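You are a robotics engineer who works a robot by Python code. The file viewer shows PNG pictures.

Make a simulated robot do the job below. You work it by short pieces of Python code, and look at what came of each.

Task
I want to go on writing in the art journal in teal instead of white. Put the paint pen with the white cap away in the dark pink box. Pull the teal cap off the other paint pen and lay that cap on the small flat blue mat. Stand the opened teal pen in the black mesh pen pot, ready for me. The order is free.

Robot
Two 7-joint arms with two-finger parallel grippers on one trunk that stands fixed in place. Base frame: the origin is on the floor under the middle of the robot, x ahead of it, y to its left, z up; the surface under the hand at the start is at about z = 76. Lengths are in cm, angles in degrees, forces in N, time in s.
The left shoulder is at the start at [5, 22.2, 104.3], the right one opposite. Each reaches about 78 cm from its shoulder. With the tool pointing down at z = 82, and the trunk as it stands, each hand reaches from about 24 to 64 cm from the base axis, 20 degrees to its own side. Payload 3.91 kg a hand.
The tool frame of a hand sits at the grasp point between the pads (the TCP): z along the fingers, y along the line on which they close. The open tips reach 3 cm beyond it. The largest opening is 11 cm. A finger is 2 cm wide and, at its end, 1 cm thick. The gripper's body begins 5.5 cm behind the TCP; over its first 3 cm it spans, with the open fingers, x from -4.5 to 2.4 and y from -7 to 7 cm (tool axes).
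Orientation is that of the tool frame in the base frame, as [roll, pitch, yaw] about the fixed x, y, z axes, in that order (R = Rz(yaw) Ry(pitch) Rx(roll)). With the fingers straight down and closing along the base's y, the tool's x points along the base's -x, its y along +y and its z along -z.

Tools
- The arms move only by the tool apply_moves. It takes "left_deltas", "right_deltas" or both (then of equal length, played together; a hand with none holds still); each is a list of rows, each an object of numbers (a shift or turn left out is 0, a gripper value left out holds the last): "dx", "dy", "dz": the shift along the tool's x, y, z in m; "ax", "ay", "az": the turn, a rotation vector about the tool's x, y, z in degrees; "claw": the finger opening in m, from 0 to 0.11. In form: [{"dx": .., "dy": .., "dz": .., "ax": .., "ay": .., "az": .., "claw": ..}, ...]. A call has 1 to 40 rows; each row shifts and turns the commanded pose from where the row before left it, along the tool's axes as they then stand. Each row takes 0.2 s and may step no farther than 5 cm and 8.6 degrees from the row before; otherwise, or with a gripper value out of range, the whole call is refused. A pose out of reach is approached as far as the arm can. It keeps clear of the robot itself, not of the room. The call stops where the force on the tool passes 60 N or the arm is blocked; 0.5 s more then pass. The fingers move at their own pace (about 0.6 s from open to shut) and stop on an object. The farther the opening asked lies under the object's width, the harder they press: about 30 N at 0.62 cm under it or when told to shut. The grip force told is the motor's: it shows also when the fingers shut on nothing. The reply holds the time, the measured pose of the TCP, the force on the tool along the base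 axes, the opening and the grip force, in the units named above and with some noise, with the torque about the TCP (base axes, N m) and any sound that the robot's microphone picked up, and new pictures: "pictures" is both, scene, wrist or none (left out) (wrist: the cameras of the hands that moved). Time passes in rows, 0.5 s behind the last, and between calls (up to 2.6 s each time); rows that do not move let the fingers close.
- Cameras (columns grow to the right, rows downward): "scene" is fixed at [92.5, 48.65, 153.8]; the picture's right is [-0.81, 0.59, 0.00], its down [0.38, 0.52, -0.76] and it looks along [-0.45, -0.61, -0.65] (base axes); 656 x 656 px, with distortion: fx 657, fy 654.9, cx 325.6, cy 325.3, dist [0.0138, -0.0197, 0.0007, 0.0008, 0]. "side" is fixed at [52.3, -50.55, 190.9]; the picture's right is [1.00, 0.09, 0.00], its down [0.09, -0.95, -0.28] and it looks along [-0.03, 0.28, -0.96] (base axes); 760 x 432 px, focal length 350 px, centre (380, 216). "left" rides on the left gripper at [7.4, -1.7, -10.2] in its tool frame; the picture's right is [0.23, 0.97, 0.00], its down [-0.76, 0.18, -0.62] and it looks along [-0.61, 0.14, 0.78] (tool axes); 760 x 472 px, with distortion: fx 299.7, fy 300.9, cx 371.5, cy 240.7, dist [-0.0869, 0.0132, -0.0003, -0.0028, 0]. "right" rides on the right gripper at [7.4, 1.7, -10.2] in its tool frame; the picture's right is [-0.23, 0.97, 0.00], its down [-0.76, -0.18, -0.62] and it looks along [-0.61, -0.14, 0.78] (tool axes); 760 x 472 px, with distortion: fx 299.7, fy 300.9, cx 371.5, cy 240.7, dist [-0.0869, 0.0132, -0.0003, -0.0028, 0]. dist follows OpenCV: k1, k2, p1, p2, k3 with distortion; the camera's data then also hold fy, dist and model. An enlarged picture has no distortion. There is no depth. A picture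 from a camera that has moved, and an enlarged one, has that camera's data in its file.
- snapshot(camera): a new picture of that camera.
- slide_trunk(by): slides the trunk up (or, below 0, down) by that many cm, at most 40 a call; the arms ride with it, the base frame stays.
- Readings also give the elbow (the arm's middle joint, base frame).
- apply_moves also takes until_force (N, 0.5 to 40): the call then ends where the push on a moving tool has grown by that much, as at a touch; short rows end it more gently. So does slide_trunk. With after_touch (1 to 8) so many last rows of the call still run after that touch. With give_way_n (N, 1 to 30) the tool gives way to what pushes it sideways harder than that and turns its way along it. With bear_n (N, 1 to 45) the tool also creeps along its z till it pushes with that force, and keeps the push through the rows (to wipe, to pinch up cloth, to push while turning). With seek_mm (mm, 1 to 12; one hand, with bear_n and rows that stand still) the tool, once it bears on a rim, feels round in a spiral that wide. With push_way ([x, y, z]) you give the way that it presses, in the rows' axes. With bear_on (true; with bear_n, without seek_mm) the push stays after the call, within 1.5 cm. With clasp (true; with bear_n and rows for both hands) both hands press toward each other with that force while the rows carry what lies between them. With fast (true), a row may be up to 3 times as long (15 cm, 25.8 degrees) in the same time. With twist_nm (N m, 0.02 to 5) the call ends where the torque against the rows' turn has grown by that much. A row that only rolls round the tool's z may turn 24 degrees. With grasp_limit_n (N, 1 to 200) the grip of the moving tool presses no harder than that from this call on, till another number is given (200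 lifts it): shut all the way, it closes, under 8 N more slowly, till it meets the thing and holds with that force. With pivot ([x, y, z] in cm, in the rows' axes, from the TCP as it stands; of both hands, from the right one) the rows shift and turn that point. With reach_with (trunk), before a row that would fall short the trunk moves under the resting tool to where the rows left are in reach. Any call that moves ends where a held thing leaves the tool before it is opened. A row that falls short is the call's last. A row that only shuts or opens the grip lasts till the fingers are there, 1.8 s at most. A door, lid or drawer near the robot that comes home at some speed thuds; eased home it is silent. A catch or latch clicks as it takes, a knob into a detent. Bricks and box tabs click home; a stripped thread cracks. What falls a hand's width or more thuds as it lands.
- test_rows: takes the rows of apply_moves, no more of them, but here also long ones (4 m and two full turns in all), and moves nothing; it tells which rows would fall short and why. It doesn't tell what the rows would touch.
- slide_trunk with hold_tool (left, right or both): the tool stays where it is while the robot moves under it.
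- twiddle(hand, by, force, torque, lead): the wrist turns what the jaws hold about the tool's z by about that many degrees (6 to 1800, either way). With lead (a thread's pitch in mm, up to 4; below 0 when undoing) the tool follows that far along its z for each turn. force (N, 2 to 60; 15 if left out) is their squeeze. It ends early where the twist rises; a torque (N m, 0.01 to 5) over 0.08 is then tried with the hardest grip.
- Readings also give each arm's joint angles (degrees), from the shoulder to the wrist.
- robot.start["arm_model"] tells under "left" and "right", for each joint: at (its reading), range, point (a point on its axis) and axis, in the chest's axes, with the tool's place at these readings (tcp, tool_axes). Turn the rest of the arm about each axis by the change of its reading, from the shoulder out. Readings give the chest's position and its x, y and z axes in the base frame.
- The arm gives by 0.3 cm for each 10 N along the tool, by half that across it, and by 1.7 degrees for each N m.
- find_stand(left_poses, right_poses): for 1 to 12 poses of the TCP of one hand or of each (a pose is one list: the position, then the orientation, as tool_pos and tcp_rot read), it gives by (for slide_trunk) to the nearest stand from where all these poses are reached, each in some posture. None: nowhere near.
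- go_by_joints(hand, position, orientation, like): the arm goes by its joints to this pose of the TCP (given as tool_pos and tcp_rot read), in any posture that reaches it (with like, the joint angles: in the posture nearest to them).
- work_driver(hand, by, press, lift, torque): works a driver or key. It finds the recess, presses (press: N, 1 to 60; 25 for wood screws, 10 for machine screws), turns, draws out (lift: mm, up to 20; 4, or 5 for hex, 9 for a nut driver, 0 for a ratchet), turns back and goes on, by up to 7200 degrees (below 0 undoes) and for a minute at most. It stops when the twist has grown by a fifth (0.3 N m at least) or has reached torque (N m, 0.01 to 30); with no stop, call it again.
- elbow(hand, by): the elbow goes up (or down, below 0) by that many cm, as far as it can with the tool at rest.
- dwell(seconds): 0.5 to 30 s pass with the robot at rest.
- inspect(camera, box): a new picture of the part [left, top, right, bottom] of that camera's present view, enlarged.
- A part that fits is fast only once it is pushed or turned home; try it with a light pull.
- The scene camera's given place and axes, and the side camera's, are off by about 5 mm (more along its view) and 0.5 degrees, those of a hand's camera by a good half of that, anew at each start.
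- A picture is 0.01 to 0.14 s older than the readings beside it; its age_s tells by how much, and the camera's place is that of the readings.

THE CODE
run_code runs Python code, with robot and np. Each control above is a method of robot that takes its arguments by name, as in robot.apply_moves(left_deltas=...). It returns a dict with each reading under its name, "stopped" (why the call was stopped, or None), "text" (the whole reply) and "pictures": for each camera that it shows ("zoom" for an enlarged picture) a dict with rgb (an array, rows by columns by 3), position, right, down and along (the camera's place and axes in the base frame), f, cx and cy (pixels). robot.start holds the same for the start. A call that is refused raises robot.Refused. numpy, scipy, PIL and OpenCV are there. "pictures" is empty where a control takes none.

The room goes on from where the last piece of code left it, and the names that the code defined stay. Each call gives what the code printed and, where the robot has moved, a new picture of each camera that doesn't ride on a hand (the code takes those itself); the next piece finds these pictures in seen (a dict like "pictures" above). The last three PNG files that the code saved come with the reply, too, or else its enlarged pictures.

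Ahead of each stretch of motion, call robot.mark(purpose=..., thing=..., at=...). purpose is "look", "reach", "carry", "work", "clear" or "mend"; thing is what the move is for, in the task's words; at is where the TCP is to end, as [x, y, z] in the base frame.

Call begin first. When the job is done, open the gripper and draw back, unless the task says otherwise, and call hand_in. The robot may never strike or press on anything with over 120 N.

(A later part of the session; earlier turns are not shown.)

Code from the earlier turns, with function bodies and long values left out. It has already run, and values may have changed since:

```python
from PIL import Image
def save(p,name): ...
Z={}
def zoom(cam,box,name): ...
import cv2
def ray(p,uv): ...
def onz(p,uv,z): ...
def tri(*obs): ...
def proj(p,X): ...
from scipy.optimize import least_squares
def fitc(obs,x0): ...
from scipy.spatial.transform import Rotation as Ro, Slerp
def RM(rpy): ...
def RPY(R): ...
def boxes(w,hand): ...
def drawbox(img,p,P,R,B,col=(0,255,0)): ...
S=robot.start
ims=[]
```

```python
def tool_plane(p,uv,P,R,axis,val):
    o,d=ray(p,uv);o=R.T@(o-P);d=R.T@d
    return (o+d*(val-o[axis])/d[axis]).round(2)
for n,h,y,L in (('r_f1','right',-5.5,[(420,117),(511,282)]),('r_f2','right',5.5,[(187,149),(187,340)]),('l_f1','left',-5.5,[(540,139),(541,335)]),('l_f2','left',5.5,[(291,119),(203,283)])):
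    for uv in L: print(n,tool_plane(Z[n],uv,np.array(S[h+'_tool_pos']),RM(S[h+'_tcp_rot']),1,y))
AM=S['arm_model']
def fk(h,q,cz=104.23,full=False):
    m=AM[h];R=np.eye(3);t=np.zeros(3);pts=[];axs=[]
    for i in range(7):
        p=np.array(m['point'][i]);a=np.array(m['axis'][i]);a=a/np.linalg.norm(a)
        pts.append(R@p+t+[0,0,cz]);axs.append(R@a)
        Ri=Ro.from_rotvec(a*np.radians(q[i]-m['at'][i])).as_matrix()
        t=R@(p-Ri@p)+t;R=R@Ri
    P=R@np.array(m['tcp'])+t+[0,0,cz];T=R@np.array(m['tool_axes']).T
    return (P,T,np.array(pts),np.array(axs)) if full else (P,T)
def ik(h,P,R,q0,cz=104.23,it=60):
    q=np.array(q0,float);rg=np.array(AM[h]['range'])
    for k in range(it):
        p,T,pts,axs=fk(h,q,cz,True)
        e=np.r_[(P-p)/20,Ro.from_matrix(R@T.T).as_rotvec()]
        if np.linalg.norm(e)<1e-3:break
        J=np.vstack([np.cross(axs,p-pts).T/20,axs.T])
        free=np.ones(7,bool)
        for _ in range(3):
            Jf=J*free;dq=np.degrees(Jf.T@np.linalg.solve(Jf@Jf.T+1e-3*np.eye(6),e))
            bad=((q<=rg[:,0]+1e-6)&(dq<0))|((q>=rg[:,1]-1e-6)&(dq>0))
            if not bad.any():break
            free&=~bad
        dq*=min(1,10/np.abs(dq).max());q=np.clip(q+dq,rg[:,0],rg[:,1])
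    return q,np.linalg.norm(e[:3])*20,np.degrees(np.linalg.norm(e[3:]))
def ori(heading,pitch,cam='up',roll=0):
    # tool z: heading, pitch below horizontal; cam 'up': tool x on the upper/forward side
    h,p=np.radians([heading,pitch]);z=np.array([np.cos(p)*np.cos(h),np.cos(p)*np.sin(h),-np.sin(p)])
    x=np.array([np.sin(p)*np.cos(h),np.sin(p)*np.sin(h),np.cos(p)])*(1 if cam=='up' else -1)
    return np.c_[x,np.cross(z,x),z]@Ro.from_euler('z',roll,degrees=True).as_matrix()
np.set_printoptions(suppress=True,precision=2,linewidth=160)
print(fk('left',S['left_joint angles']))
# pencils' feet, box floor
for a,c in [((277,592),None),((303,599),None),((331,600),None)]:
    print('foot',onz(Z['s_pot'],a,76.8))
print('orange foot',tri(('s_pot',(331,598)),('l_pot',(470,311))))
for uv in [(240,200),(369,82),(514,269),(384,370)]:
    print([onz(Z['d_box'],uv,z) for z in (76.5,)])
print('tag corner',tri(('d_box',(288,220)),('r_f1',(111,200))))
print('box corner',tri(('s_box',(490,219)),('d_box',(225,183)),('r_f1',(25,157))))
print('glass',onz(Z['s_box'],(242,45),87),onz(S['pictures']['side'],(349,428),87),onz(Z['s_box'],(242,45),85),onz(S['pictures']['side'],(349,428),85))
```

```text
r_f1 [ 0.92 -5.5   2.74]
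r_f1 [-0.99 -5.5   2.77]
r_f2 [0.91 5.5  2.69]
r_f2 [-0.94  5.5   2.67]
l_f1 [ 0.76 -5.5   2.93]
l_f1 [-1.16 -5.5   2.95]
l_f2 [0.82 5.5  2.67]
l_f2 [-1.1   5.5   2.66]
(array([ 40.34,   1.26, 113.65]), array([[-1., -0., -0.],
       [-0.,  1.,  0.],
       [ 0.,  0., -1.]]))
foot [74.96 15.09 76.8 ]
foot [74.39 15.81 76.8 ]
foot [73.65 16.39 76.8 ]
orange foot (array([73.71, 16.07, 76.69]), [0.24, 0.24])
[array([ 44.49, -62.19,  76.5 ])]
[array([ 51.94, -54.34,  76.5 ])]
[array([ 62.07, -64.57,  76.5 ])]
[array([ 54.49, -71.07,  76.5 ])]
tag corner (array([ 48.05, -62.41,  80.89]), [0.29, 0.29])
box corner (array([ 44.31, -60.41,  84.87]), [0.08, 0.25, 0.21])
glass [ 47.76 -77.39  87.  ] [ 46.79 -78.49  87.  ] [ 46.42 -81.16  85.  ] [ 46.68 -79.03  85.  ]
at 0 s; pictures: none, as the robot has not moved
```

```python
print('tag',tri(('d_box',(364,329)),('r_f1',(85,290))),tri(('d_box',(396,333)),('r_f1',(103,328))))
def boxes(w,hand):
    h=w/2;s=-1 if hand=='left' else 1
    B=[]
    for g in (1,-1):
        B.append(((-1,1),tuple(sorted((g*h,g*(h+1.0)))),(0,2.8)))
        B.append(((-1.1,1.1),tuple(sorted((g*h,g*(h+1.5)))),(-5.5,0.1)))
    B.append(((-2.4,2.4),(-6,6),(-10.5,-5.5)))
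    B.append(((-4.5,-2.4),(-2,2),(-10.5,-6)))
    B.append(((-3.6,3.6),(-3.6,3.6),(-22.5,-10.5)))
    B.append(((6,10),(s*1.9-1.8,s*1.9+1.8),(-13.3,-9.2)))
    return B
def boxdist(X,P,R,B):
    L=(X-P)@R;B=np.array(B);c=B.mean(2);e=(B[:,:,1]-B[:,:,0])/2
    q=np.abs(L[:,None]-c)-e
    return (np.linalg.norm(np.maximum(q,0),axis=2)+np.minimum(q.max(2),0)).min()
POT=np.array([72.05,13.1,0]);U=np.array([1,1,0])/2**.5;V=np.array([-1,1,0])/2**.5;UP=np.array([0,0,1.])
pencils=[((74.96,14.9,76.8),(68.42,8.09,90.37)),((74.39,15.6,76.8),(67.62,8.56,90.13)),((73.7,16.2,76.8),(67.13,9.36,90.39))]
PX=np.vstack([np.linspace(a,b,50) for a,b in pencils])
th=np.linspace(0,2*np.pi,72,endpoint=False)
RIM=np.vstack([np.c_[POT[0]+r*np.cos(th),POT[1]+r*np.sin(th),np.full(72,z)] for z,r in ((85.3,4.0),(84.8,4.0),(84,4.1),(83,4.1))])
def potpose(x,theta,drop,gz,cam):
    tu,tv,lu,lv,hd=x
    tail=POT+tu*U+tv*V+UP*(76.4+drop)
    a=UP+np.tan(np.radians(lu))*U+np.tan(np.radians(lv))*V;a/=np.linalg.norm(a)
    Q=Ro.align_vectors([a],[UP])[0].as_matrix()
    R=Q@ori(hd,theta,cam);t=np.radians(theta)
    s=8.6-0.35-0.41*np.tan(t)-1/np.cos(t)
    P=tail+a*s-R[:,2]*gz
    return P,R,tail,a
def potclear(x,theta,drop,gz=1.9,cam='up'):
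    P,R,tail,a=potpose(x,theta,drop,gz,cam);B=boxes(1.5,'left')
    pen=tail+np.linspace(0,11,23)[:,None]*a
    W=P-19*R[:,2]
    return np.array([boxdist(PX,P,R,B)-.4,boxdist(RIM,P,R,B)-.2,np.linalg.norm(pen[:,None]-PX,axis=2).min()-.9,3.85-.5-np.linalg.norm((pen-POT)[pen[:,2]<85.6,:2],axis=1).max(),(57.3-np.linalg.norm(W[:2]-[5,22.2]))])
from scipy.optimize import minimize
for theta in (0,20,30,40):
  for drop in (0,1,2,3):
    best=None
    for x0 in ([0,-2.4,0,5,-40],[0,-2.4,5,0,-25],[0,2.4,0,-15,-40]):
        s=minimize(lambda x:-potclear(x,theta,drop).min()+1e-4*(x[2]**2+x[3]**2),x0,method='Nelder-Mead',options=dict(maxfev=500,initial_simplex=np.array(x0)+np.vstack([np.zeros(5),np.diag([.5,.5,5,5,10])])))
        if best is None or s.fun<best.fun:best=s
    print(theta,drop,best.x,potclear(best.x,theta,drop))
```

```text
tag (array([ 53.25, -68.67,  76.74]), [0.27, 0.27]) (array([ 55.05, -68.87,  76.69]), [0.02, 0.02])
0 0 [ -0.42  -2.13  -1.52   0.97 -28.03] [-0.52 -0.8   0.27  1.18  7.7 ]
0 1 [  1.14  -2.85  -1.63   7.37 -48.65] [-0.4  -0.81  0.73  0.28  1.58]
0 2 [  0.16  -1.2   -2.24 -10.   -54.  ] [-0.04 -0.04 -0.02  0.93  0.42]
0 3 [  0.93   2.76  -2.21 -16.4  -40.25] [0.84 0.44 0.44 0.44 5.51]
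20 0 [  0.25  -2.16   8.79  -4.22 -25.02] [-0.43 -0.43  0.72  0.1   3.87]
20 1 [  0.54  -1.59   1.1   -3.91 -42.59] [-0.1  -0.1   0.09  1.1   2.2 ]
20 2 [  0.42  -2.09  -0.15   2.13 -49.69] [0.25 0.25 0.25 1.22 1.34]
20 3 [  0.21   2.76  -0.    -8.2  -56.14] [0.69 0.59 0.59 0.59 0.89]
30 0 [  0.52  -1.21   5.27  -6.94 -35.96] [-0.16 -0.16 -0.04  0.69  0.9 ]
30 1 [  0.01  -1.8    8.3   -0.18 -27.25] [0.08 0.08 0.08 1.18 3.21]
30 2 [  0.65  -2.27   0.06   6.09 -45.05] [0.28 0.28 0.28 0.99 2.05]
30 3 [  0.35  -2.61   0.45   7.33 -43.73] [0.62 0.62 0.62 0.72 2.51]
40 0 [  0.41  -2.07   6.48   0.9  -31.65] [-0.19 -0.19  0.28  0.95  0.74]
40 1 [ -0.25  -2.17  10.9    3.58 -25.99] [0.14 0.14 0.21 1.16 1.47]
40 2 [  0.03  -2.28   5.01   5.15 -28.34] [0.27 0.27 0.27 1.07 2.74]
40 3 [  0.17  -2.69   3.     9.04 -30.94] [0.61 0.61 0.61 0.65 3.37]
at 0 s; pictures: none, as the robot has not moved
```

```python
TAIL=np.array([46.05,-5.6,76.55]);CAPE=np.array([54.6,-14.1,76.7]);A0=(CAPE-TAIL)*[1,1,0];A0/=np.linalg.norm(A0)
def surf(B,step=1.0):
    X=[]
    for b in B:
        g=[np.linspace(l,h,max(2,int((h-l)/step)+1)) for l,h in b]
        for k in range(3):
            gg=[g[i] if i==k else np.array(b[i]) for i in range(3)]
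            X.append(np.stack(np.meshgrid(*gg),-1).reshape(-1,3))
    return np.vstack(X)
BL=boxes(0.9,'left');BR=boxes(3.2,'right');SR=surf(BR[4:]);SRf=surf(BR[:4],.3)
L1=ori(-45,90,'down');PL1=TAIL+A0*7.25-L1[:,2]*2.25
L3=ori(-40,0,'down');PL3=POT+2.55*V+UP*95-L3[:,2]*2.25
R3=ori(28,74,'down');PR3=np.array([62.9,1.1,77.1])-R3[:,2]*2.2
def track(h,poses,q,n=6):
    q=np.array(q,float);tot=[];err=0;Q=[]
    for (P0,R0),(P1,R1) in zip(poses[:-1],poses[1:]):
        rv=Ro.from_matrix(R1@R0.T).as_rotvec();c=np.zeros(7)
        for t in np.linspace(0,1,n+1)[1:]:
            q2,e1,e2=ik(h,P0+(P1-P0)*t,Ro.from_rotvec(rv*t).as_matrix()@R0,q,it=15);c+=np.abs(q2-q);q=q2;err=max(err,e1+e2/3)
        tot.append(c.sum().round());Q.append(q.round())
    return tot,round(err,2),np.array(Q)
def hand(x,sep,phi=16):
    G=np.array(x[:3]);L=ori(x[3],x[4],'down',x[5]);a=-L[:,0]
    R=Ro.from_rotvec(a*np.radians(sep)).as_matrix()@L
    R=R@Ro.from_euler('y',-phi,degrees=True).as_matrix()
    return G-L[:,2]*2.25,L,G+a*3.45-R[:,2]*2.2,R,a
def ang(A,B):return np.degrees(Ro.from_matrix(A.T@B).magnitude())
R0=RM(S['right_tcp_rot']);PR0=np.array(S['right_tool_pos']);L0=RM(S['left_tcp_rot']);PL0=np.array(S['left_tool_pos'])
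def cost(x,sep):
    PL,L,PR,R,a=hand(x,sep)
    d=lambda P,Ra,Q,Rb:np.hypot(np.linalg.norm((P-10*Ra[:,2])-(Q-10*Rb[:,2]))*2,ang(Ra,Rb))
    low=(SR@R.T+PR)[:,2].min()
    return d(PL1,L1,PL,L)+d(PL,L,PL3,L3)+d(PR0,R0,PR,R)+d(PR,R,PR3,R3)+5*max(0,87-low)**2+5*max(0,91-x[2])**2
for sep in (90,100,110,130,180):
    s=minimize(cost,[55,-3,97,-50,45,0],args=(sep,),method='Nelder-Mead',options=dict(maxfev=1500,initial_simplex=np.array([55,-3,97,-50,45,0])+np.vstack([np.zeros(6),np.diag([3,3,3,15,15,15])])))
    PL,L,PR,R,a=hand(s.x,sep)
    print(sep,round(s.fun),s.x,'a',a,'zl',L[:,2],'zr',R[:,2],'clear',round(boxdist(SR@R.T+PR,PL,L,BL),2),round(boxdist(SRf@R.T+PR,PL,L,BL),2))
    print(track('left',[(PL0,L0),(PL1,L1),(PL,L),(PL3,L3)],S['left_joint angles']))
    print(track('right',[(PR0,R0),(PR,R),(PR3,R3)],S['right_joint angles']))
```

```text
90 295 [ 56.81  -5.44  90.97 -72.26  23.57 -60.05] a [0.89 0.07 0.46] zl [ 0.28 -0.87 -0.4 ] zr [ 0.6   0.48 -0.64] clear 1.9 0.63
([np.float64(245.0), np.float64(208.0), np.float64(201.0)], np.float64(0.02), array([[ 84., -18., -95.,  35.,  89., -83.,   8.],
       [ 69.,  26., -67.,  81., 102., -40.,  24.],
       [ 53.,  32., -40.,  70., 110., -24., -57.]]))
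([np.float64(232.0), np.float64(227.0)], np.float64(0.01), array([[ 108.,   35., -112.,   94., -101.,   31., -116.],
       [  90.,   -5., -112.,   35.,  -75.,   61., -168.]]))
100 303 [ 56.75  -4.98  90.99 -73.35  17.63 -59.88] a [0.87 0.1  0.48] zl [ 0.27 -0.91 -0.3 ] zr [ 0.58  0.55 -0.6 ] clear 3.45 0.73
([np.float64(245.0), np.float64(225.0), np.float64(168.0)], np.float64(0.01), array([[ 84., -18., -95.,  35.,  89., -83.,   8.],
       [ 64.,  26., -62.,  81., 108., -39.,  15.],
       [ 53.,  31., -39.,  70., 108., -24., -56.]]))
([np.float64(225.0), np.float64(219.0)], np.float64(0.01), array([[ 106.,   36., -111.,   94.,  -96.,   27., -123.],
       [  90.,   -5., -113.,   35.,  -75.,   61., -168.]]))
110 311 [ 56.56  -4.6   91.51 -74.54  11.78 -59.33] a [0.86 0.13 0.5 ] zl [ 0.26 -0.94 -0.2 ] zr [ 0.55  0.62 -0.56] clear 5.02 0.95
([np.float64(245.0), np.float64(244.0), np.float64(142.0)], np.float64(0.02), array([[ 84., -18., -95.,  35.,  89., -83.,   8.],
       [ 60.,  26., -58.,  81., 114., -38.,   5.],
       [ 53.,  31., -38.,  70., 108., -25., -56.]]))
([np.float64(210.0), np.float64(206.0)], np.float64(0.01), array([[ 104.,   38., -108.,   93.,  -89.,   24., -133.],
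       [  90.,   -5., -113.,   35.,  -74.,   61., -168.]]))
130 330 [ 55.85  -3.95  93.41 -77.33   0.45 -57.35] a [0.82 0.18 0.54] zl [ 0.22 -0.98 -0.01] zr [ 0.48  0.74 -0.47] clear 5.3 1.18
([np.float64(245.0), np.float64(278.0), np.float64(114.0)], np.float64(0.02), array([[ 84., -18., -95.,  35.,  89., -83.,   8.],
       [ 52.,  24., -49.,  79., 125., -41., -12.],
       [ 52.,  31., -38.,  70., 107., -25., -56.]]))
([np.float64(221.0), np.float64(187.0)], np.float64(0.01), array([[  98.,   40., -100.,   92.,  -69.,   24., -159.],
       [  91.,   -6., -115.,   35.,  -72.,   60., -169.]]))
180 388 [ 52.81  -2.44  97.67 -88.04 -25.55 -46.86] a [0.72 0.32 0.62] zl [ 0.03 -0.9   0.43] zr [ 0.17  0.95 -0.24] clear 6.19 1.21
([np.float64(245.0), np.float64(354.0), np.float64(125.0)], np.float64(0.01), array([[ 84., -18., -95.,  35.,  89., -83.,   8.],
       [ 43.,  14., -34.,  71., 145., -60., -44.],
       [ 53.,  32., -40.,  70., 110., -24., -57.]]))
([np.float64(416.0), np.float64(237.0)], np.float64(4.77), array([[  50.,   18.,  -20.,   86.,  -92.,   73., -172.],
       [  77.,   -5.,  -71.,   35., -116.,   75., -170.]]))
at 0 s; pictures: none, as the robot has not moved
```

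```python
CMD={'left':[np.array([40.32,1.29,113.68]),RM([180,0,180]),11.],'right':[np.array([34.73,-30.99,111.42]),RM([180,0,180]),11.]}
def bez(C,t):
    C=[np.array(c,float) for c in C]
    while len(C)>1:C=[a*(1-t)+b*t for a,b in zip(C[:-1],C[1:])]
    return C[0]
def sm(t,a=0,b=1):
    t=np.clip((t-a)/(b-a),0,1);return t*t*(3-2*t)
def path(h,P1,R1=None,via=(),w=None,wt=(0,.8),rt=(0,1),vmax=3.8,amax=8.2,n=None,start=None):
    P0,R0,w0=start or CMD[h];R1=R0 if R1 is None else R1;w=w0 if w is None else w
    rv=Ro.from_matrix(R0.T@R1).as_rotvec()
    def tz(t,a=0,b=1,k=.25):
        t=np.clip((t-a)/(b-a),0,1);v=1/(1-k)
        return v*t*t/2/k if t<k else (1-v*(1-t)**2/2/k if t>1-k else v*(t-k/2))
    for N in ([n] if n else range(2,41)):
        L=[(bez([P0,*via,P1],tz(t)),R0@Ro.from_rotvec(rv*tz(t,*rt)).as_matrix(),w0+(w-w0)*np.clip((t-wt[0])/(wt[1]-wt[0]),0,1)) for t in np.linspace(0,1,N+1)]
        if all(np.linalg.norm(a[0]-b[0])<=vmax and ang(a[1],b[1])<=amax for a,b in zip(L[:-1],L[1:])):break
    return L[1:]
def rows(h,L,claw=True,start=None):
    P,R,w=start or CMD[h];out=[]
    for P1,R1,w1 in L:
        d=R.T@(P1-P)/100;a=np.degrees(Ro.from_matrix(R.T@R1).as_rotvec())
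        r=dict(zip(['dx','dy','dz','ax','ay','az'],map(float,[*d,*a])))
        if claw and abs(w1-w)>1e-6:r['claw']=float(w1/100)
        out.append(r);P,R,w=P1,R1,w1
    return out
LAST={}
def show(r,hs):
    print('t',r['time_s'],'stopped',r['stopped'],'chest',r.get('chest position'))
    for h in hs:
        print(h,'pos',r[h+'_tool_pos'],'err',np.array(r[h+'_tool_pos'])-CMD[h][0],'rot err',np.degrees(Ro.from_matrix(CMD[h][1].T@RM(r[h+'_tcp_rot'])).as_rotvec()),'\n  F',r[h+'_ft_force'],'M',r[h+'_moment'],'w',r[h+'_width'],'g',r[h+'_gripper_force'],'q',r[h+'_joint angles'],'elbow',r[h+'_elbow'])
    for l in r['text'].splitlines():
        if not l.startswith(('left_','right_','time_s','chest','trunk')):print('  >',l)
def run(left=None,right=None,**kw):
    a={};hs=[]
    for h,L in (('left',left),('right',right)):
        if L is not None:a[h+'_deltas']=rows(h,L);hs.append(h)
    r=robot.apply_moves(**a,**kw);LAST['r']=r
    for h,L in (('left',left),('right',right)):
        if L is not None:CMD[h]=list(L[-1])
    show(r,hs);return r
PRE=PL1+UP*5
pl=path('left',PRE,L1,via=[PRE+UP*12],w=3.6,rt=(0,.85))
print(len(pl),PL1)
print(robot.test_rows(left_deltas=rows('left',pl+[(PL1,L1,3.6)]))['text'])
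X=[56,-5,93,-72,19,-58]
PL2,L2,PR2,R2,A2=hand(X,97)
p2=path('left',PL2,L2,start=(PL1,L1,0));p3=path('left',PL3,L3,start=(PL2,L2,0))
print(robot.test_rows(left_deltas=rows('left',[(PRE,L1,3),(PL1,L1,3)]+p2+p3+[(PL3-UP*8.3,L3,0)]))['text'])
R3=ori(20,74,'down');PR3=np.array([62.9,1.1,77.1])-R3[:,2]*2.2
print(robot.test_rows(right_deltas=rows('right',[(PR2,R2,3),(PR2+A2*5,R2,3),(PR3+UP*5,R3,3),(PR3,R3,3)]))['text'])
```

```text
15 [ 51.19 -10.71  78.8 ]
every row is in reach
every row is in reach
every row is in reach
at 0 s; pictures: scene, side
```

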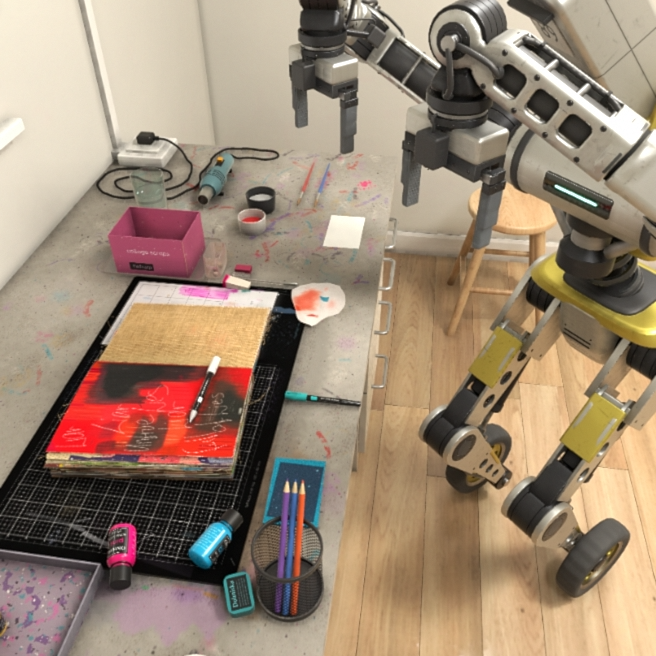

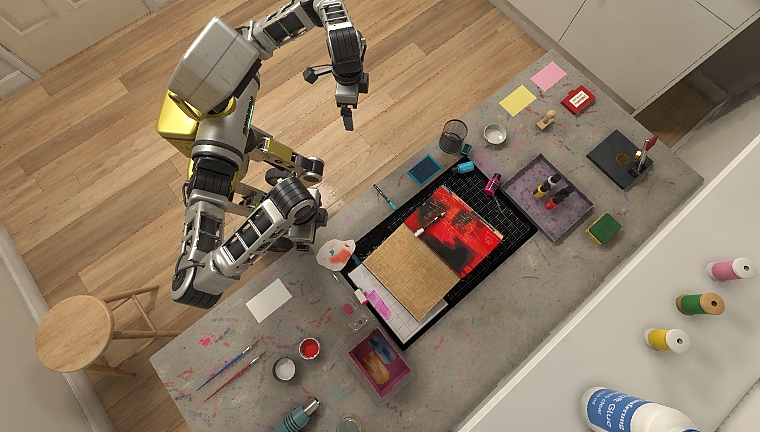

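```python
PRE=PL1+UP*3.5
robot.mark(purpose='reach',thing='teal paint pen',at=[float(x) for x in PL1])
r=run(left=path('left',PRE,L1,via=[PRE+UP*12],w=3.6,rt=(0,.85)),pictures='wrist')
Z['l1']=r['pictures']['left'];save(Z['l1'],'l1.png');ST1=r
zoom('left',[220,40,540,240],'l1z')
zoom('scene',[255,320,375,440],'s1z')
```

```text
t 3.6 stopped None chest [-0.03, 0.06, 104.24]
left pos [51.19, -10.83, 82.26] err [-0.   -0.12 -0.04] rot err [ 0.3  0.1 -0.2] 
  F [-0.3, 0.1, 1.1] M [-0.01, 0.02, -0.01] w 3.6 g 0.1 q [90.3, -18.0, -100.6, 36.0, 99.1, -84.1, 8.8] elbow [32.58, 11.45, 104.19]
  > left joints allow a turn about the tool's z of: [180.0, -160.0]
l1z (473, 760, 3) {'position': array([44.88, -6.65, 92.58]), 'right': array([ 0.52,  0.85, -0.01]), 'down': array([ 0.67, -0.41,  0.62]), 'along': array([ 0.53, -0.33, -0.78]), 'f': 661.8, 'cx': 355.6, 'cy': 474.0, 'age_s': 0.051}
s1z (656, 656, 3) {'position': array([ 92.5 ,  48.65, 153.8 ]), 'right': array([-0.81,  0.59,  0.  ]), 'down': array([ 0.38,  0.52, -0.76]), 'along': array([-0.45, -0.61, -0.65]), 'f': 3583.6, 'cx': 385.8, 'cy': 28.8, 'age_s': 0.086}
at 4 s; pictures: scene, side, l1.png, l1z.png, s1z.png
```

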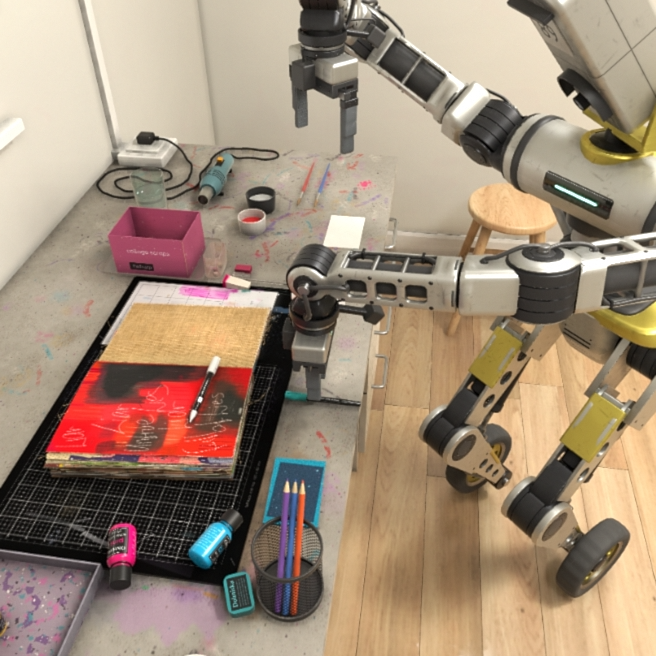

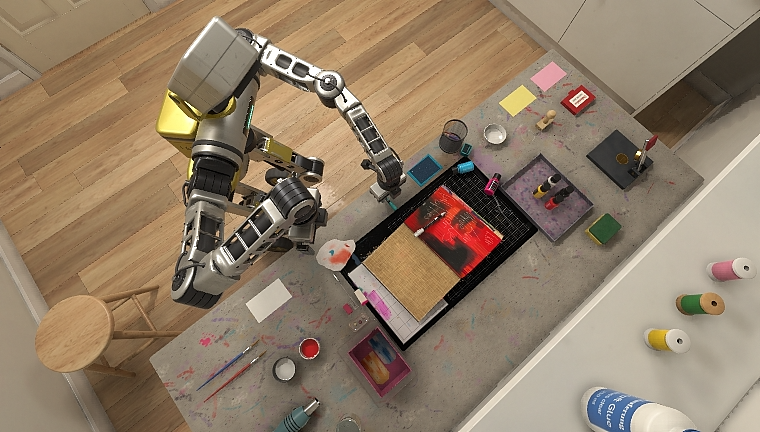

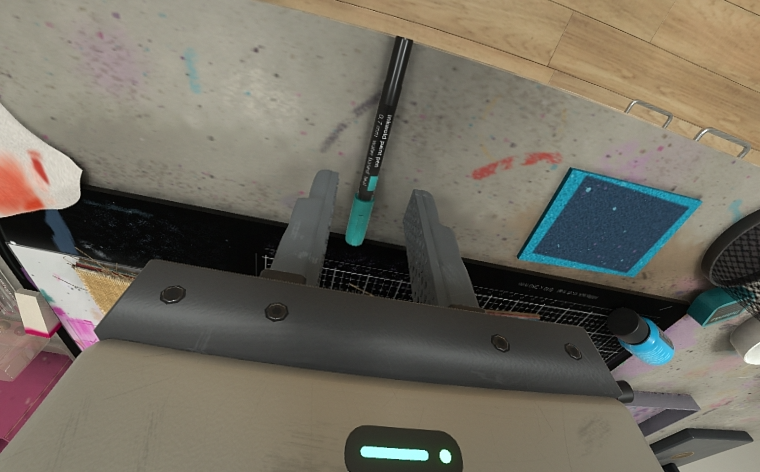

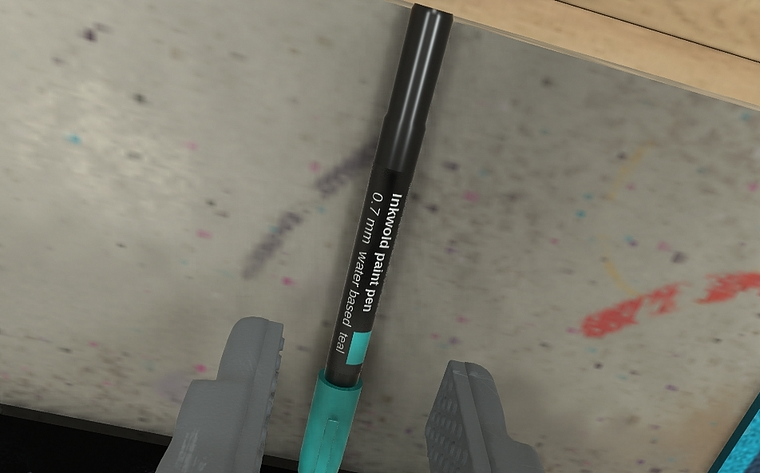

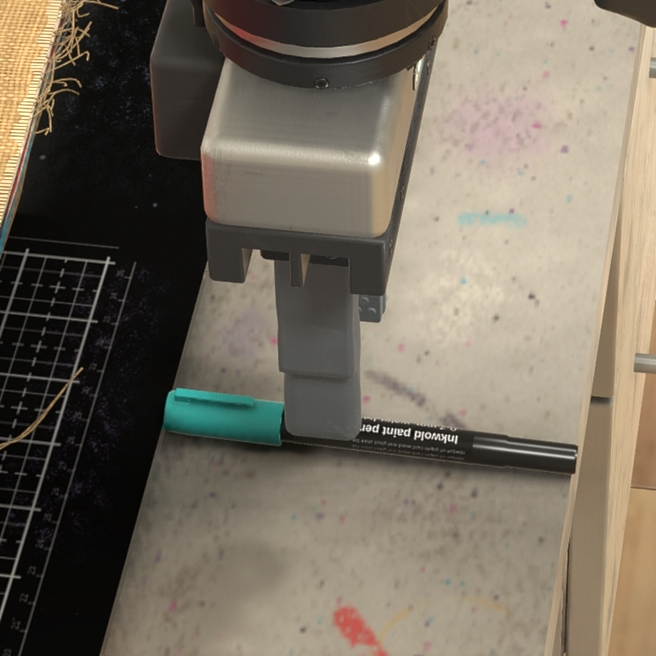

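```python
zoom('left',[500,150,720,290],'l1m')
zoom('left',[300,160,440,250],'l1c')
zoom('right',[490,110,650,260],'r0m')
```

```text
l1m (473, 760, 3) {'position': array([44.88, -6.65, 92.58]), 'right': array([ 0.52,  0.85, -0.01]), 'down': array([ 0.67, -0.41,  0.62]), 'along': array([ 0.53, -0.33, -0.78]), 'f': 847.3, 'cx': -370.8, 'cy': 302.5, 'age_s': 0.051}
l1c (473, 760, 3) {'position': array([44.88, -6.65, 92.58]), 'right': array([ 0.52,  0.85, -0.01]), 'down': array([ 0.67, -0.41,  0.62]), 'along': array([ 0.53, -0.33, -0.78]), 'f': 1561.3, 'cx': 386.8, 'cy': 423.7, 'age_s': 0.051}
r0m (473, 760, 3) {'position': array([ 27.42, -29.22, 121.62]), 'right': array([0.23, 0.97, 0.  ]), 'down': array([ 0.76, -0.18,  0.62]), 'along': array([ 0.61, -0.14, -0.78]), 'f': 858.7, 'cx': -235.8, 'cy': 412.2, 'age_s': 0.032}
at 4 s; pictures: l1m.png, l1c.png, r0m.png
```

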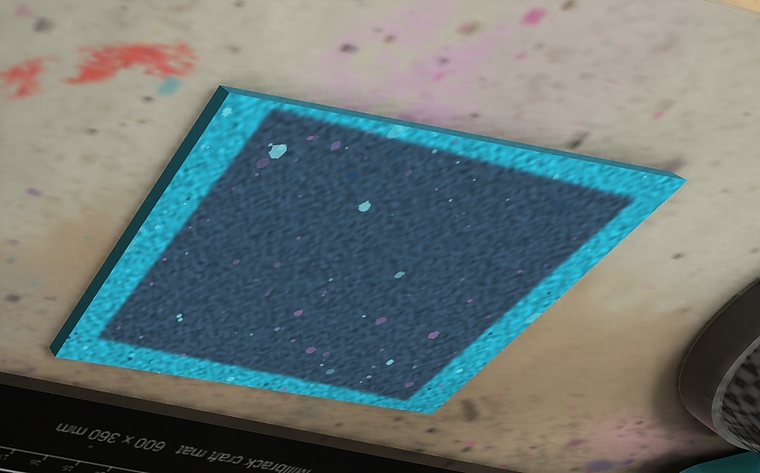

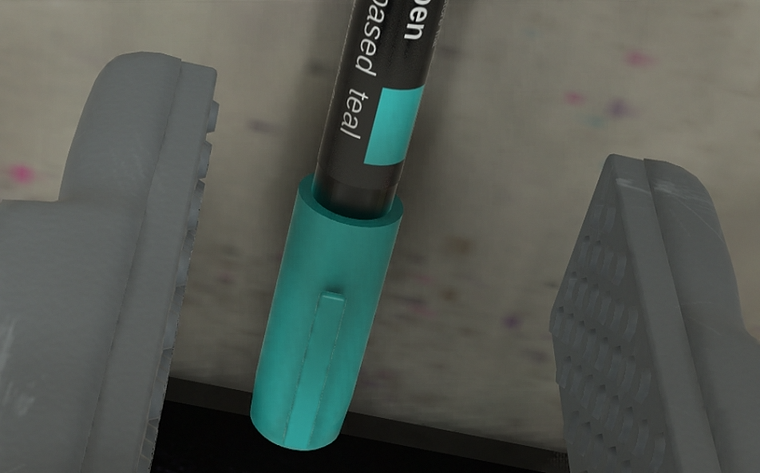

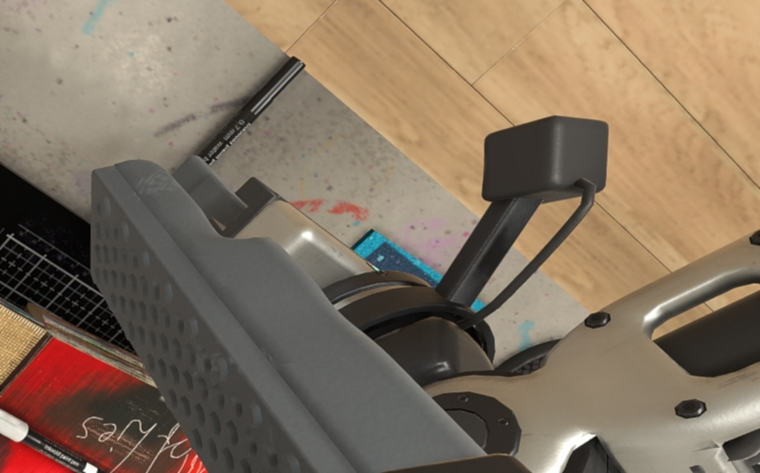

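```python
CAMOF=lambda n:{'s':'scene','d':'side','l':'left','r':'right'}[n[0]]
OBS={
'tail':[('s_teal',(540,322)),('d_pens',(221,100)),('l_teal',(564,112)),('l1z',(433,8)),('r0m',(298,61))],
'mouth':[('s_teal',(218,284)),('d_pens',(302,191)),('l_teal',(320,287)),('l1c',(351,199))],
'pink':[('s_teal',(209,193)),('l_teal',(200,177)),('l1c',(19,174))],
'm1':[('s_pot',(267,44)),('d_pot',(223,414)),('l_pot',(167,98)),('l1m',(56,357))],
'm2':[('s_pot',(445,57)),('d_pot',(146,340)),('l_pot',(273,29)),('l1m',(229,92))],
'm3':[('s_pot',(223,276)),('d_pot',(341,312)),('l_pot',(287,227)),('l1m',(434,414))],
'm4':[('s_pot',(418,293)),('d_pot',(263,236)),('l_pot',(387,169)),('l1m',(687,180))],
'dot1':[('s_pot',(416,91)),('d_pot',(175,331)),('l_pot',(276,63)),('l1m',(278,151))],
'dot2':[('s_pot',(386,146)),('l_pot',(294,108)),('l1m',(364,206))],
'wtip':[('s_white',(239,519)),('d_pens',(588,238)),('r_white',(520,322))],
'wmouth':[('s_white',(360,231)),('d_pens',(472,328)),('r_white',(299,200))],
'p1':[('s_pot',(310,114)),('d_pot',(364,136)),('l_pot',(372,397))],
'p3':[('s_pot',(364,120)),('d_pot',(343,116)),('l_pot',(405,384))],
'b1':[('s_box',(163,196)),('d_box',(387,398))],
'b2':[('s_box',(490,219)),('d_box',(225,183)),('r_f1',(25,157))],
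'b3':[('s_box',(410,355)),('d_box',(369,58))],
'b4':[('s_box',(61,329)),('d_box',(531,266))],
}
# fingertip corners: picture, y, sign of x, pixel
FT=[('r_f1',-5.5,1,(420,117)),('r_f1',-5.5,-1,(511,282)),('r_f2',5.5,1,(187,149)),('r_f2',5.5,-1,(187,340)),('l_f1',-5.5,1,(540,139)),('l_f1',-5.5,-1,(541,335)),('l_f2',5.5,1,(291,119)),('l_f2',5.5,-1,(203,283)),('l1c',-1.8,1,(217,68)),('l1c',1.8,1,(609,153)),('l1c',1.8,-1,(550,322))]
def Rc(p):return np.c_[p['right'],p['down'],p['along']]
MOUNT={}
for h in ('left','right'):
    p=S['pictures'][h];R=RM(S[h+'_tcp_rot']);MOUNT[h]=(R.T@(p['position']-np.array(S[h+'_tool_pos'])),R.T@Rc(p));print(MOUNT[h][0])
def adj(p,e):
    R=Rc(p);q=dict(p);q['position']=p['position']+R@e[:3];R=R@Ro.from_rotvec(np.radians(e[3:6])).as_matrix();q['right'],q['down'],q['along']=R.T;return q
CAMS=['scene','side','left','right']
def BA():
    global ERR,PT,FD,GE
    names=list(OBS);key=lambda n:tuple(Z[n]['position'].round(0))
    groups=sorted({key(n) for o in OBS.values() for n,_ in o if n[0] in 'lr'})
    def f(x):
        E=dict(zip(CAMS,x[:24].reshape(4,6)));hx,tz,dy=x[24:27];G=x[27:27+6*len(groups)].reshape(-1,6);X=x[27+6*len(groups):].reshape(-1,3)
        res=[E['scene']/[.4,.4,.8,.4,.4,.4],E['side']/[.4,.4,.8,.4,.4,.4],E['left']/.25,E['right']/.25,[(hx-.95)/.1,(tz-2.8)/.25,dy/.05],(G/[.04,.04,.04,.1,.1,.1]).ravel()]
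        for nm,P in zip(names,X):
            for n,uv in OBS[nm]:
                e=E[CAMOF(n)]+(G[groups.index(key(n))] if n[0] in 'lr' else 0)
                res.append((proj(adj(Z[n],e),P)-uv)/1.5)
        for n,y,sx,uv in FT:
            h=CAMOF(n);p=dict(Z[n]);p['position']=MOUNT[h][0];p['right'],p['down'],p['along']=MOUNT[h][1].T
            res.append((proj(adj(p,E[h]),[sx*hx,y+np.sign(y)*dy,tz])-uv)/3)
        return np.concatenate(res)
    x0=np.r_[np.zeros(24),.95,2.75,0,np.zeros(6*len(groups)),np.concatenate([tri(*OBS[n])[0] for n in names])]
    s=least_squares(f,x0,loss='soft_l1');x=s.x;sd=np.sqrt(np.diag(np.linalg.inv(s.jac.T@s.jac)))
    ERR=dict(zip(CAMS,x[:24].reshape(4,6)));FD=x[24:27];k=27+6*len(groups);PT=dict(zip(names,x[k:].reshape(-1,3)))
    print('rms',np.sqrt((s.fun**2).mean()),'max',np.abs(s.fun).max(),ERR,FD,sd[24:27],x[27:k].reshape(-1,6))
    for n,d in zip(names,sd[k:].reshape(-1,3)):print(n,PT[n],d)
BA()
C=lambda n:adj(Z[n],ERR[CAMOF(n)])
ctri=lambda *o:tri(*[(C(n),uv) for n,uv in o])
print('cap end',ctri(('s_teal',(91,270)),('d_pens',(334,227)),('l_teal',(231,350)),('l1c',(294,425))))
print('clip end',ctri(('s_teal',(187,258)),('l_teal',(291,315)),('l1c',(332,296))))
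```

```text
[  7.27  -1.75 -10.25]
[  7.3    1.75 -10.14]
rms 0.44197791366063083 max 1.886058802186805 {'scene': array([ 0.1 ,  0.28,  0.78,  0.14, -0.18,  0.12]), 'side': array([-0.11, -0.07,  0.18, -0.02,  0.21, -0.25]), 'left': array([ 0.04, -0.1 , -0.23,  0.09, -0.12, -0.29]), 'right': array([-0.04, -0.04, -0.12,  0.04,  0.08, -0.09])} [0.96 2.82 0.07] [0.01 0.16 0.03] [[ 0.   -0.    0.    0.01  0.02 -0.02]
 [-0.    0.   -0.01 -0.02 -0.01  0.06]
 [ 0.   -0.    0.01  0.01 -0.01 -0.02]]
tail [46.18 -5.78 76.57] [0.07 0.06 0.19]
mouth [ 52.31 -11.83  76.7 ] [0.08 0.06 0.2 ]
pink [ 50.24 -15.26  76.11] [0.07 0.08 0.2 ]
m1 [62.63 -4.89 76.48] [0.1  0.07 0.2 ]
m2 [57.18 -0.06 76.43] [0.09 0.07 0.19]
m3 [69.88  3.21 76.46] [0.11 0.09 0.2 ]
m4 [64.44  8.05 76.41] [0.11 0.09 0.19]
dot1 [59.11  0.6  76.47] [0.09 0.07 0.19]
dot2 [61.6   2.06 76.45] [0.1  0.07 0.19]
wtip [ 70.85 -14.56  80.9 ] [0.11 0.09 0.2 ]
wmouth [ 63.79 -21.36  81.19] [0.1  0.08 0.2 ]
p1 [68.46  8.03 90.43] [0.11 0.09 0.19]
p3 [67.18  9.28 90.44] [0.11 0.09 0.19]
b1 [ 55.05 -70.85  84.74] [0.18 0.24 0.32]
b2 [ 44.49 -60.4   84.84] [0.13 0.2  0.28]
b3 [ 52.24 -52.58  84.97] [0.14 0.18 0.26]
b4 [ 62.78 -63.14  84.79] [0.17 0.2  0.3 ]
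cap end (array([ 54.7 , -14.21,  76.77]), [0.09, 0.09, 0.04, 0.03])
clip end (array([ 52.89, -12.4 ,  77.57]), [0.0, 0.02, 0.02])
at 4 s; pictures: none, as the robot has not moved
```

```python
L1=ori(-44.8,90,'down');PL1=np.array([51.38,-10.86,78.98])
P0=CMD['left'][0]
L=[]
zs=[81.8,81.3,80.8,80.3,79.85,79.5,79.27,79.11,78.98]
for i,z in enumerate(zs):
    t=min(1,(i+1)/4);P=P0+(PL1-P0)*t;P[2]=z;L.append((P,L1,3.6))
r=run(left=L,until_force=4)
if not r['stopped']:
    r=run(left=[(PL1,L1,0.0)]*3)
zoom('left',[300,160,440,250],'l2c')
zoom('scene',[265,330,375,440],'s2z')
```

```text
t 5.8 stopped None chest [-0.04, 0.06, 104.24]
left pos [51.37, -10.77, 79.05] err [-0.01  0.09  0.07] rot err [ 0.3  0.2 -0. ] 
  F [-0.4, 0.2, -0.4] M [-0.01, 0.02, -0.02] w 3.62 g 0.0 q [86.1, -19.6, -101.5, 32.2, 97.0, -81.6, 7.0] elbow [32.29, 10.47, 102.08]
  > left joints allow a turn about the tool's z of: [180.0, -160.0]
t 6.8 stopped None chest [-0.03, 0.06, 104.24]
left pos [51.38, -10.76, 79.05] err [0.   0.1  0.07] rot err [ 0.3  0.2 -0. ] 
  F [0.5, 1.1, -0.3] M [-0.01, -0.04, 0.02] w 0.83 g 30.1 q [86.1, -19.5, -101.4, 32.3, 96.9, -81.6, 7.0] elbow [32.29, 10.47, 102.08]
  > left joints allow a turn about the tool's z of: [180.0, -160.0]
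l2c (473, 760, 3) {'position': array([44.92, -6.67, 89.27]), 'right': array([ 0.52,  0.85, -0.01]), 'down': array([ 0.67, -0.41,  0.62]), 'along': array([ 0.53, -0.33, -0.79]), 'f': 1561.3, 'cx': 386.8, 'cy': 423.7, 'age_s': 0.042}
s2z (656, 656, 3) {'position': array([ 92.5 ,  48.65, 153.8 ]), 'right': array([-0.81,  0.59,  0.  ]), 'down': array([ 0.38,  0.52, -0.76]), 'along': array([-0.45, -0.61, -0.65]), 'f': 3908.6, 'cx': 361.3, 'cy': -28.2, 'age_s': 0.11}
at 7 s; pictures: scene, side, l2c.png, s2z.png
```

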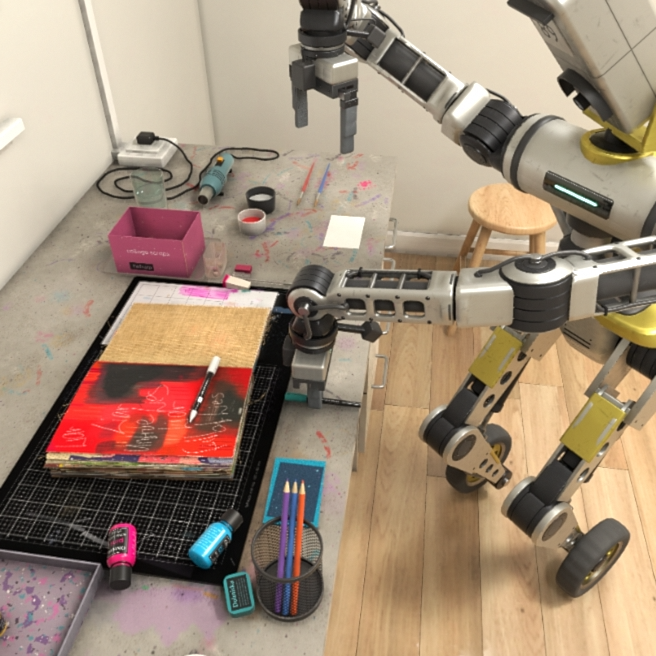

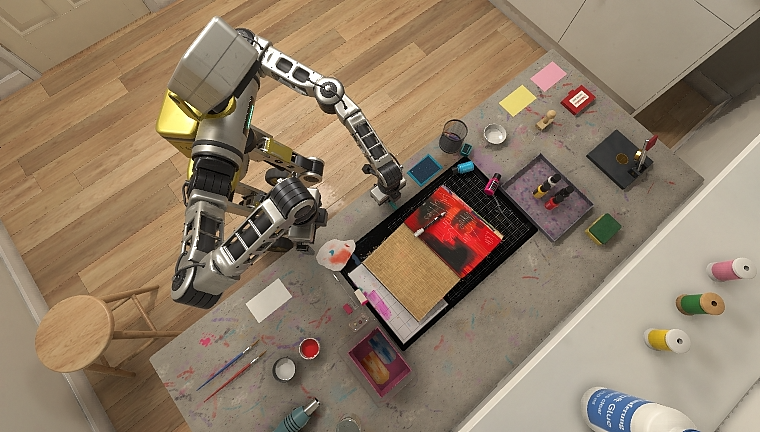

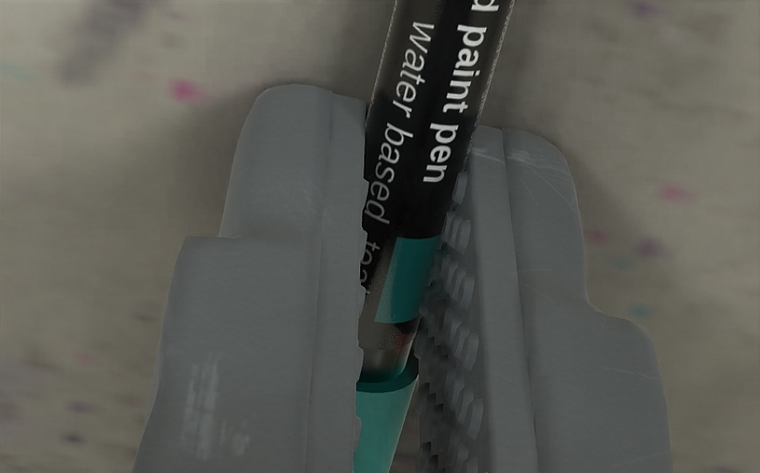

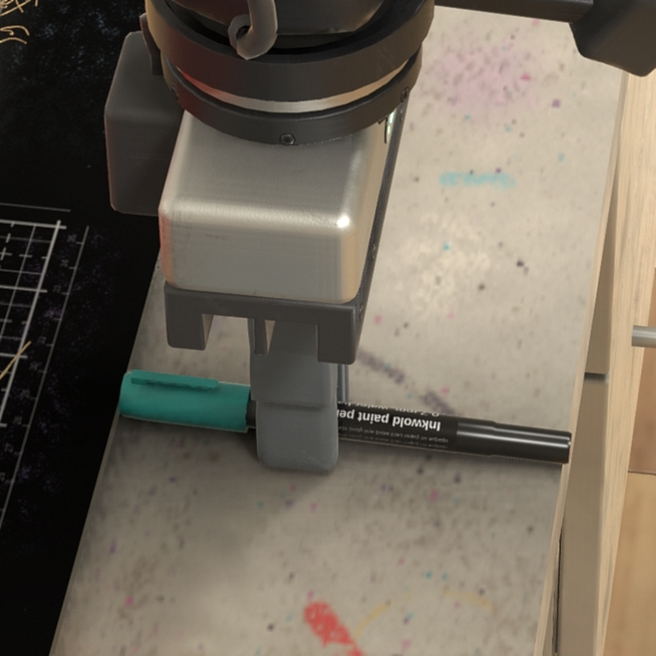

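```python
def hand(x,sep,phi=16):
    G=np.array(x[:3],float);L=ori(x[3],x[4],'down',x[5]);a=-L[:,0]
    R=Ro.from_rotvec(a*np.radians(sep)).as_matrix()@L
    R=R@Ro.from_euler('y',-phi,degrees=True).as_matrix()
    return G-L[:,2]*2.36,L,G+a*3.35-R[:,2]*2.2,R,a
PL2,L2,PR2,R2,A2=hand([56,-5,92,-72,21,-58],94)
PRp=PR2-R2[:,2]*4.5
N=16
pl=path('left',PL2,L2,via=[PL1+UP*9],rt=(.12,1),n=N)
pr=path('right',PRp,R2,via=[PRp-R2[:,2]*10],w=3.4,n=N)
for a,b in zip(pl,pr):
    XL=surf(boxes(.9,'left'))@a[1].T+a[0];XR=surf(boxes(b[2],'right'))@b[1].T+b[0]
    print(a[0],b[0],'low',XL[:,2].min().round(1),XR[:,2].min().round(1),'tail',(a[0]+a[1]@[7.3,0,2.5])[2].round(1),'clear',round(boxdist(XR,a[0],a[1],BL),1))
for h,p in (('left',pl),('right',pr)):
    rr=rows(h,p);print(max(np.linalg.norm([q['dx'],q['dy'],q['dz']]) for q in rr),max(np.linalg.norm([q['ax'],q['ay'],q['az']]) for q in rr))
print(R2[:,2]@A2, R2[:,0]@A2)
print(robot.test_rows(left_deltas=rows('left',pl),right_deltas=rows('right',pr))['text'])
```

```text
[ 51.38 -10.86  79.17] [ 35.02 -30.62 111.26] low 76.4 108.4 tail 76.7 clear 18.2
[ 51.39 -10.85  79.72] [ 35.88 -29.54 110.78] low 76.9 107.8 tail 77.2 clear 16.7
[ 51.41 -10.79  80.63] [ 37.28 -27.79 109.98] low 77.8 106.8 tail 78.0 clear 14.5
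[ 51.49 -10.64  81.87] [ 39.16 -25.46 108.88] low 79.0 105.5 tail 79.0 clear 12.1
[ 51.63 -10.36  83.22] [ 41.21 -22.95 107.65] low 80.2 104.1 tail 79.9 clear 10.2
[51.82 -9.98 84.52] [ 43.16 -20.61 106.44] low 81.4 102.7 tail 80.8 clear 9.0
[52.06 -9.48 85.76] [ 44.99 -18.45 105.26] low 82.5 101.4 tail 81.6 clear 7.4
[52.36 -8.87 86.95] [ 46.72 -16.47 104.1 ] low 83.7 100.2 tail 82.4 clear 5.0
[52.72 -8.15 88.07] [ 48.34 -14.65 102.97] low 84.8 99.1 tail 83.3 clear 3.3
[53.13 -7.32 89.14] [ 49.84 -13.01 101.86] low 85.9 98.0 tail 84.2 clear 2.3
[53.6  -6.39 90.15] [ 51.25 -11.55 100.77] low 87.0 97.0 tail 85.2 clear 1.2
[54.12 -5.34 91.11] [ 52.54 -10.25  99.71] low 88.1 96.0 tail 86.2 clear 1.9
[54.62 -4.33 91.9 ] [53.58 -9.26 98.81] low 89.0 95.3 tail 87.1 clear 3.1
[55.   -3.55 92.43] [54.27 -8.64 98.17] low 89.0 94.7 tail 87.8 clear 2.4
[55.24 -3.07 92.74] [54.67 -8.29 97.79] low 88.9 94.3 tail 88.2 clear 1.9
[55.32 -2.9  92.85] [54.8  -8.19 97.67] low 88.9 94.2 tail 88.3 clear 1.7
0.01510973054907456 7.081159622729951
0.034662897021745104 4.494470753000356
0.27563735581699894 -0.9612616959383185
every row is in reach
at 7 s; pictures: scene, side
```

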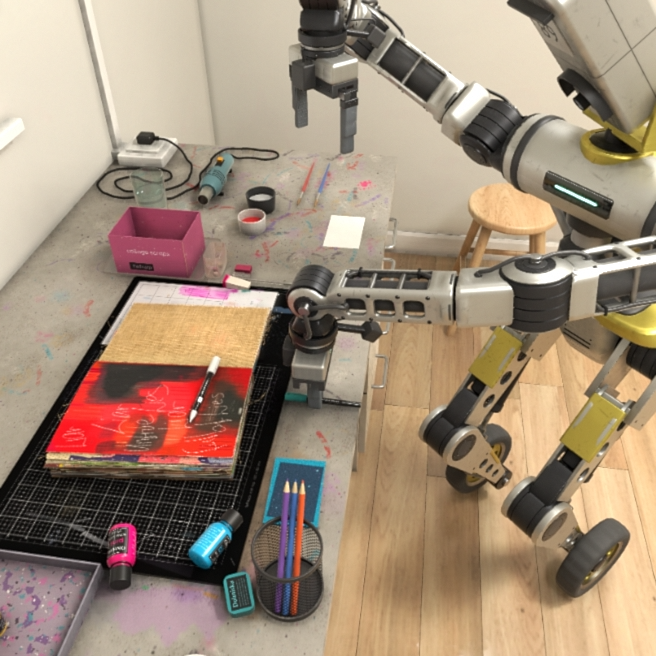

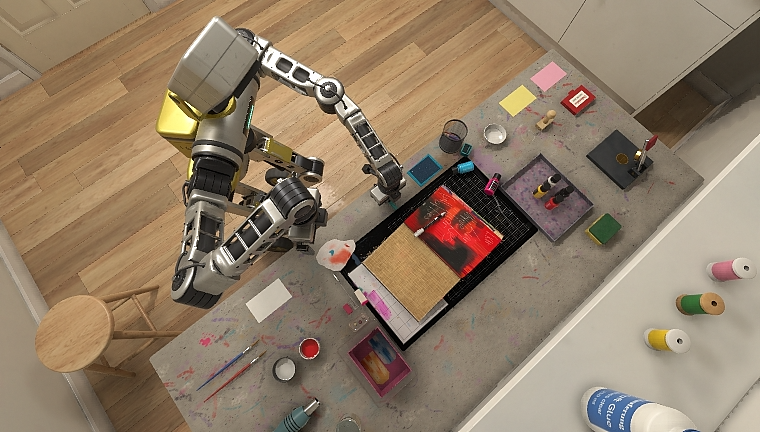

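```python
PRp=PR2-R2[:,2]*4.5+A2*0.8
pl=path('left',PL2,L2,via=[PL1+UP*9],rt=(.12,1),n=15);pl+= [pl[-1]]*6
pr=[tuple(CMD['right'])]*5+path('right',PRp,R2,via=[PRp-R2[:,2]*10],w=3.4,n=16)
cl=[boxdist(surf(boxes(b[2],'right'))@b[1].T+b[0],a[0],a[1],BL) for a,b in zip(pl,pr)];print(np.round(cl,1))
assert min(cl)>1.5
robot.mark(purpose='reach',thing='teal cap of the paint pen',at=[float(x) for x in PR2])
r=run(left=pl,right=pr,pictures='wrist');ST2=r
Z['r2']=r['pictures']['right'];Z['l2']=r['pictures']['left']
zoom('right',[290,110,490,235],'r3c')
zoom('left',[300,160,440,250],'l3c')
u=proj(seen['scene'],PR2+R2[:,2]*2);zoom('scene',[int(u[0]-60),int(u[1]-70),int(u[0]+60),int(u[1]+50)],'s3z')
```

```text
[18.4 18.2 18.4 19.1 20.8 21.5 20.9 19.7 17.8 15.5 13.6 12.1 10.8  9.5  8.   6.7  5.   3.5  2.6  2.1  2. ]
t 11.2 stopped None chest [-0.12, -0.0, 104.1]
left pos [55.33, -2.79, 92.85] err [0.01 0.11 0.  ] rot err [-0.16 -0.35 -0.11] 
  F [0.5, -1.0, 0.1] M [-0.01, -0.01, 0.01] w 0.83 g 29.7 q [73.2, 30.3, -73.6, 85.6, 109.2, -33.3, 21.1] elbow [30.57, 35.82, 96.95]
right pos [55.38, -8.01, 98.16] err [-0.11  0.11  0.09] rot err [-0.02  0.03  0.03] 
  F [0.5, -0.1, 0.4] M [0.01, 0.01, 0.05] w 3.41 g 0.1 q [112.5, 42.3, -109.1, 103.4, -100.1, 33.7, -116.7] elbow [26.6, -40.52, 112.33]
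  > left joints allow a turn about the tool's z of: [190.0, -180.0]
  > right joints allow a turn about the tool's z of: [300.0, -60.0]
r3c (473, 760, 3) {'position': array([ 43.29, -11.25,  99.95]), 'right': array([-0.14,  0.82,  0.56]), 'down': array([ 0.23, -0.52,  0.82]), 'along': array([ 0.96,  0.24, -0.11]), 'f': 1099.2, 'cx': 307.1, 'cy': 493.3, 'age_s': 0.026}
l3c (473, 760, 3) {'position': array([45.15,  5.  , 94.26]), 'right': array([ 0.2 ,  0.42, -0.88]), 'down': array([0.55, 0.7 , 0.46]), 'along': array([ 0.81, -0.58, -0.09]), 'f': 1561.3, 'cx': 386.8, 'cy': 423.7, 'age_s': 0.045}
s3z (656, 656, 3) {'position': array([ 92.5 ,  48.65, 153.8 ]), 'right': array([-0.81,  0.59,  0.  ]), 'down': array([ 0.38,  0.52, -0.76]), 'along': array([-0.45, -0.61, -0.65]), 'f': 3581.1, 'cx': 511.0, 'cy': 193.2, 'age_s': 0.114}
at 11 s; pictures: scene, side, r3c.png, l3c.png, s3z.png
```

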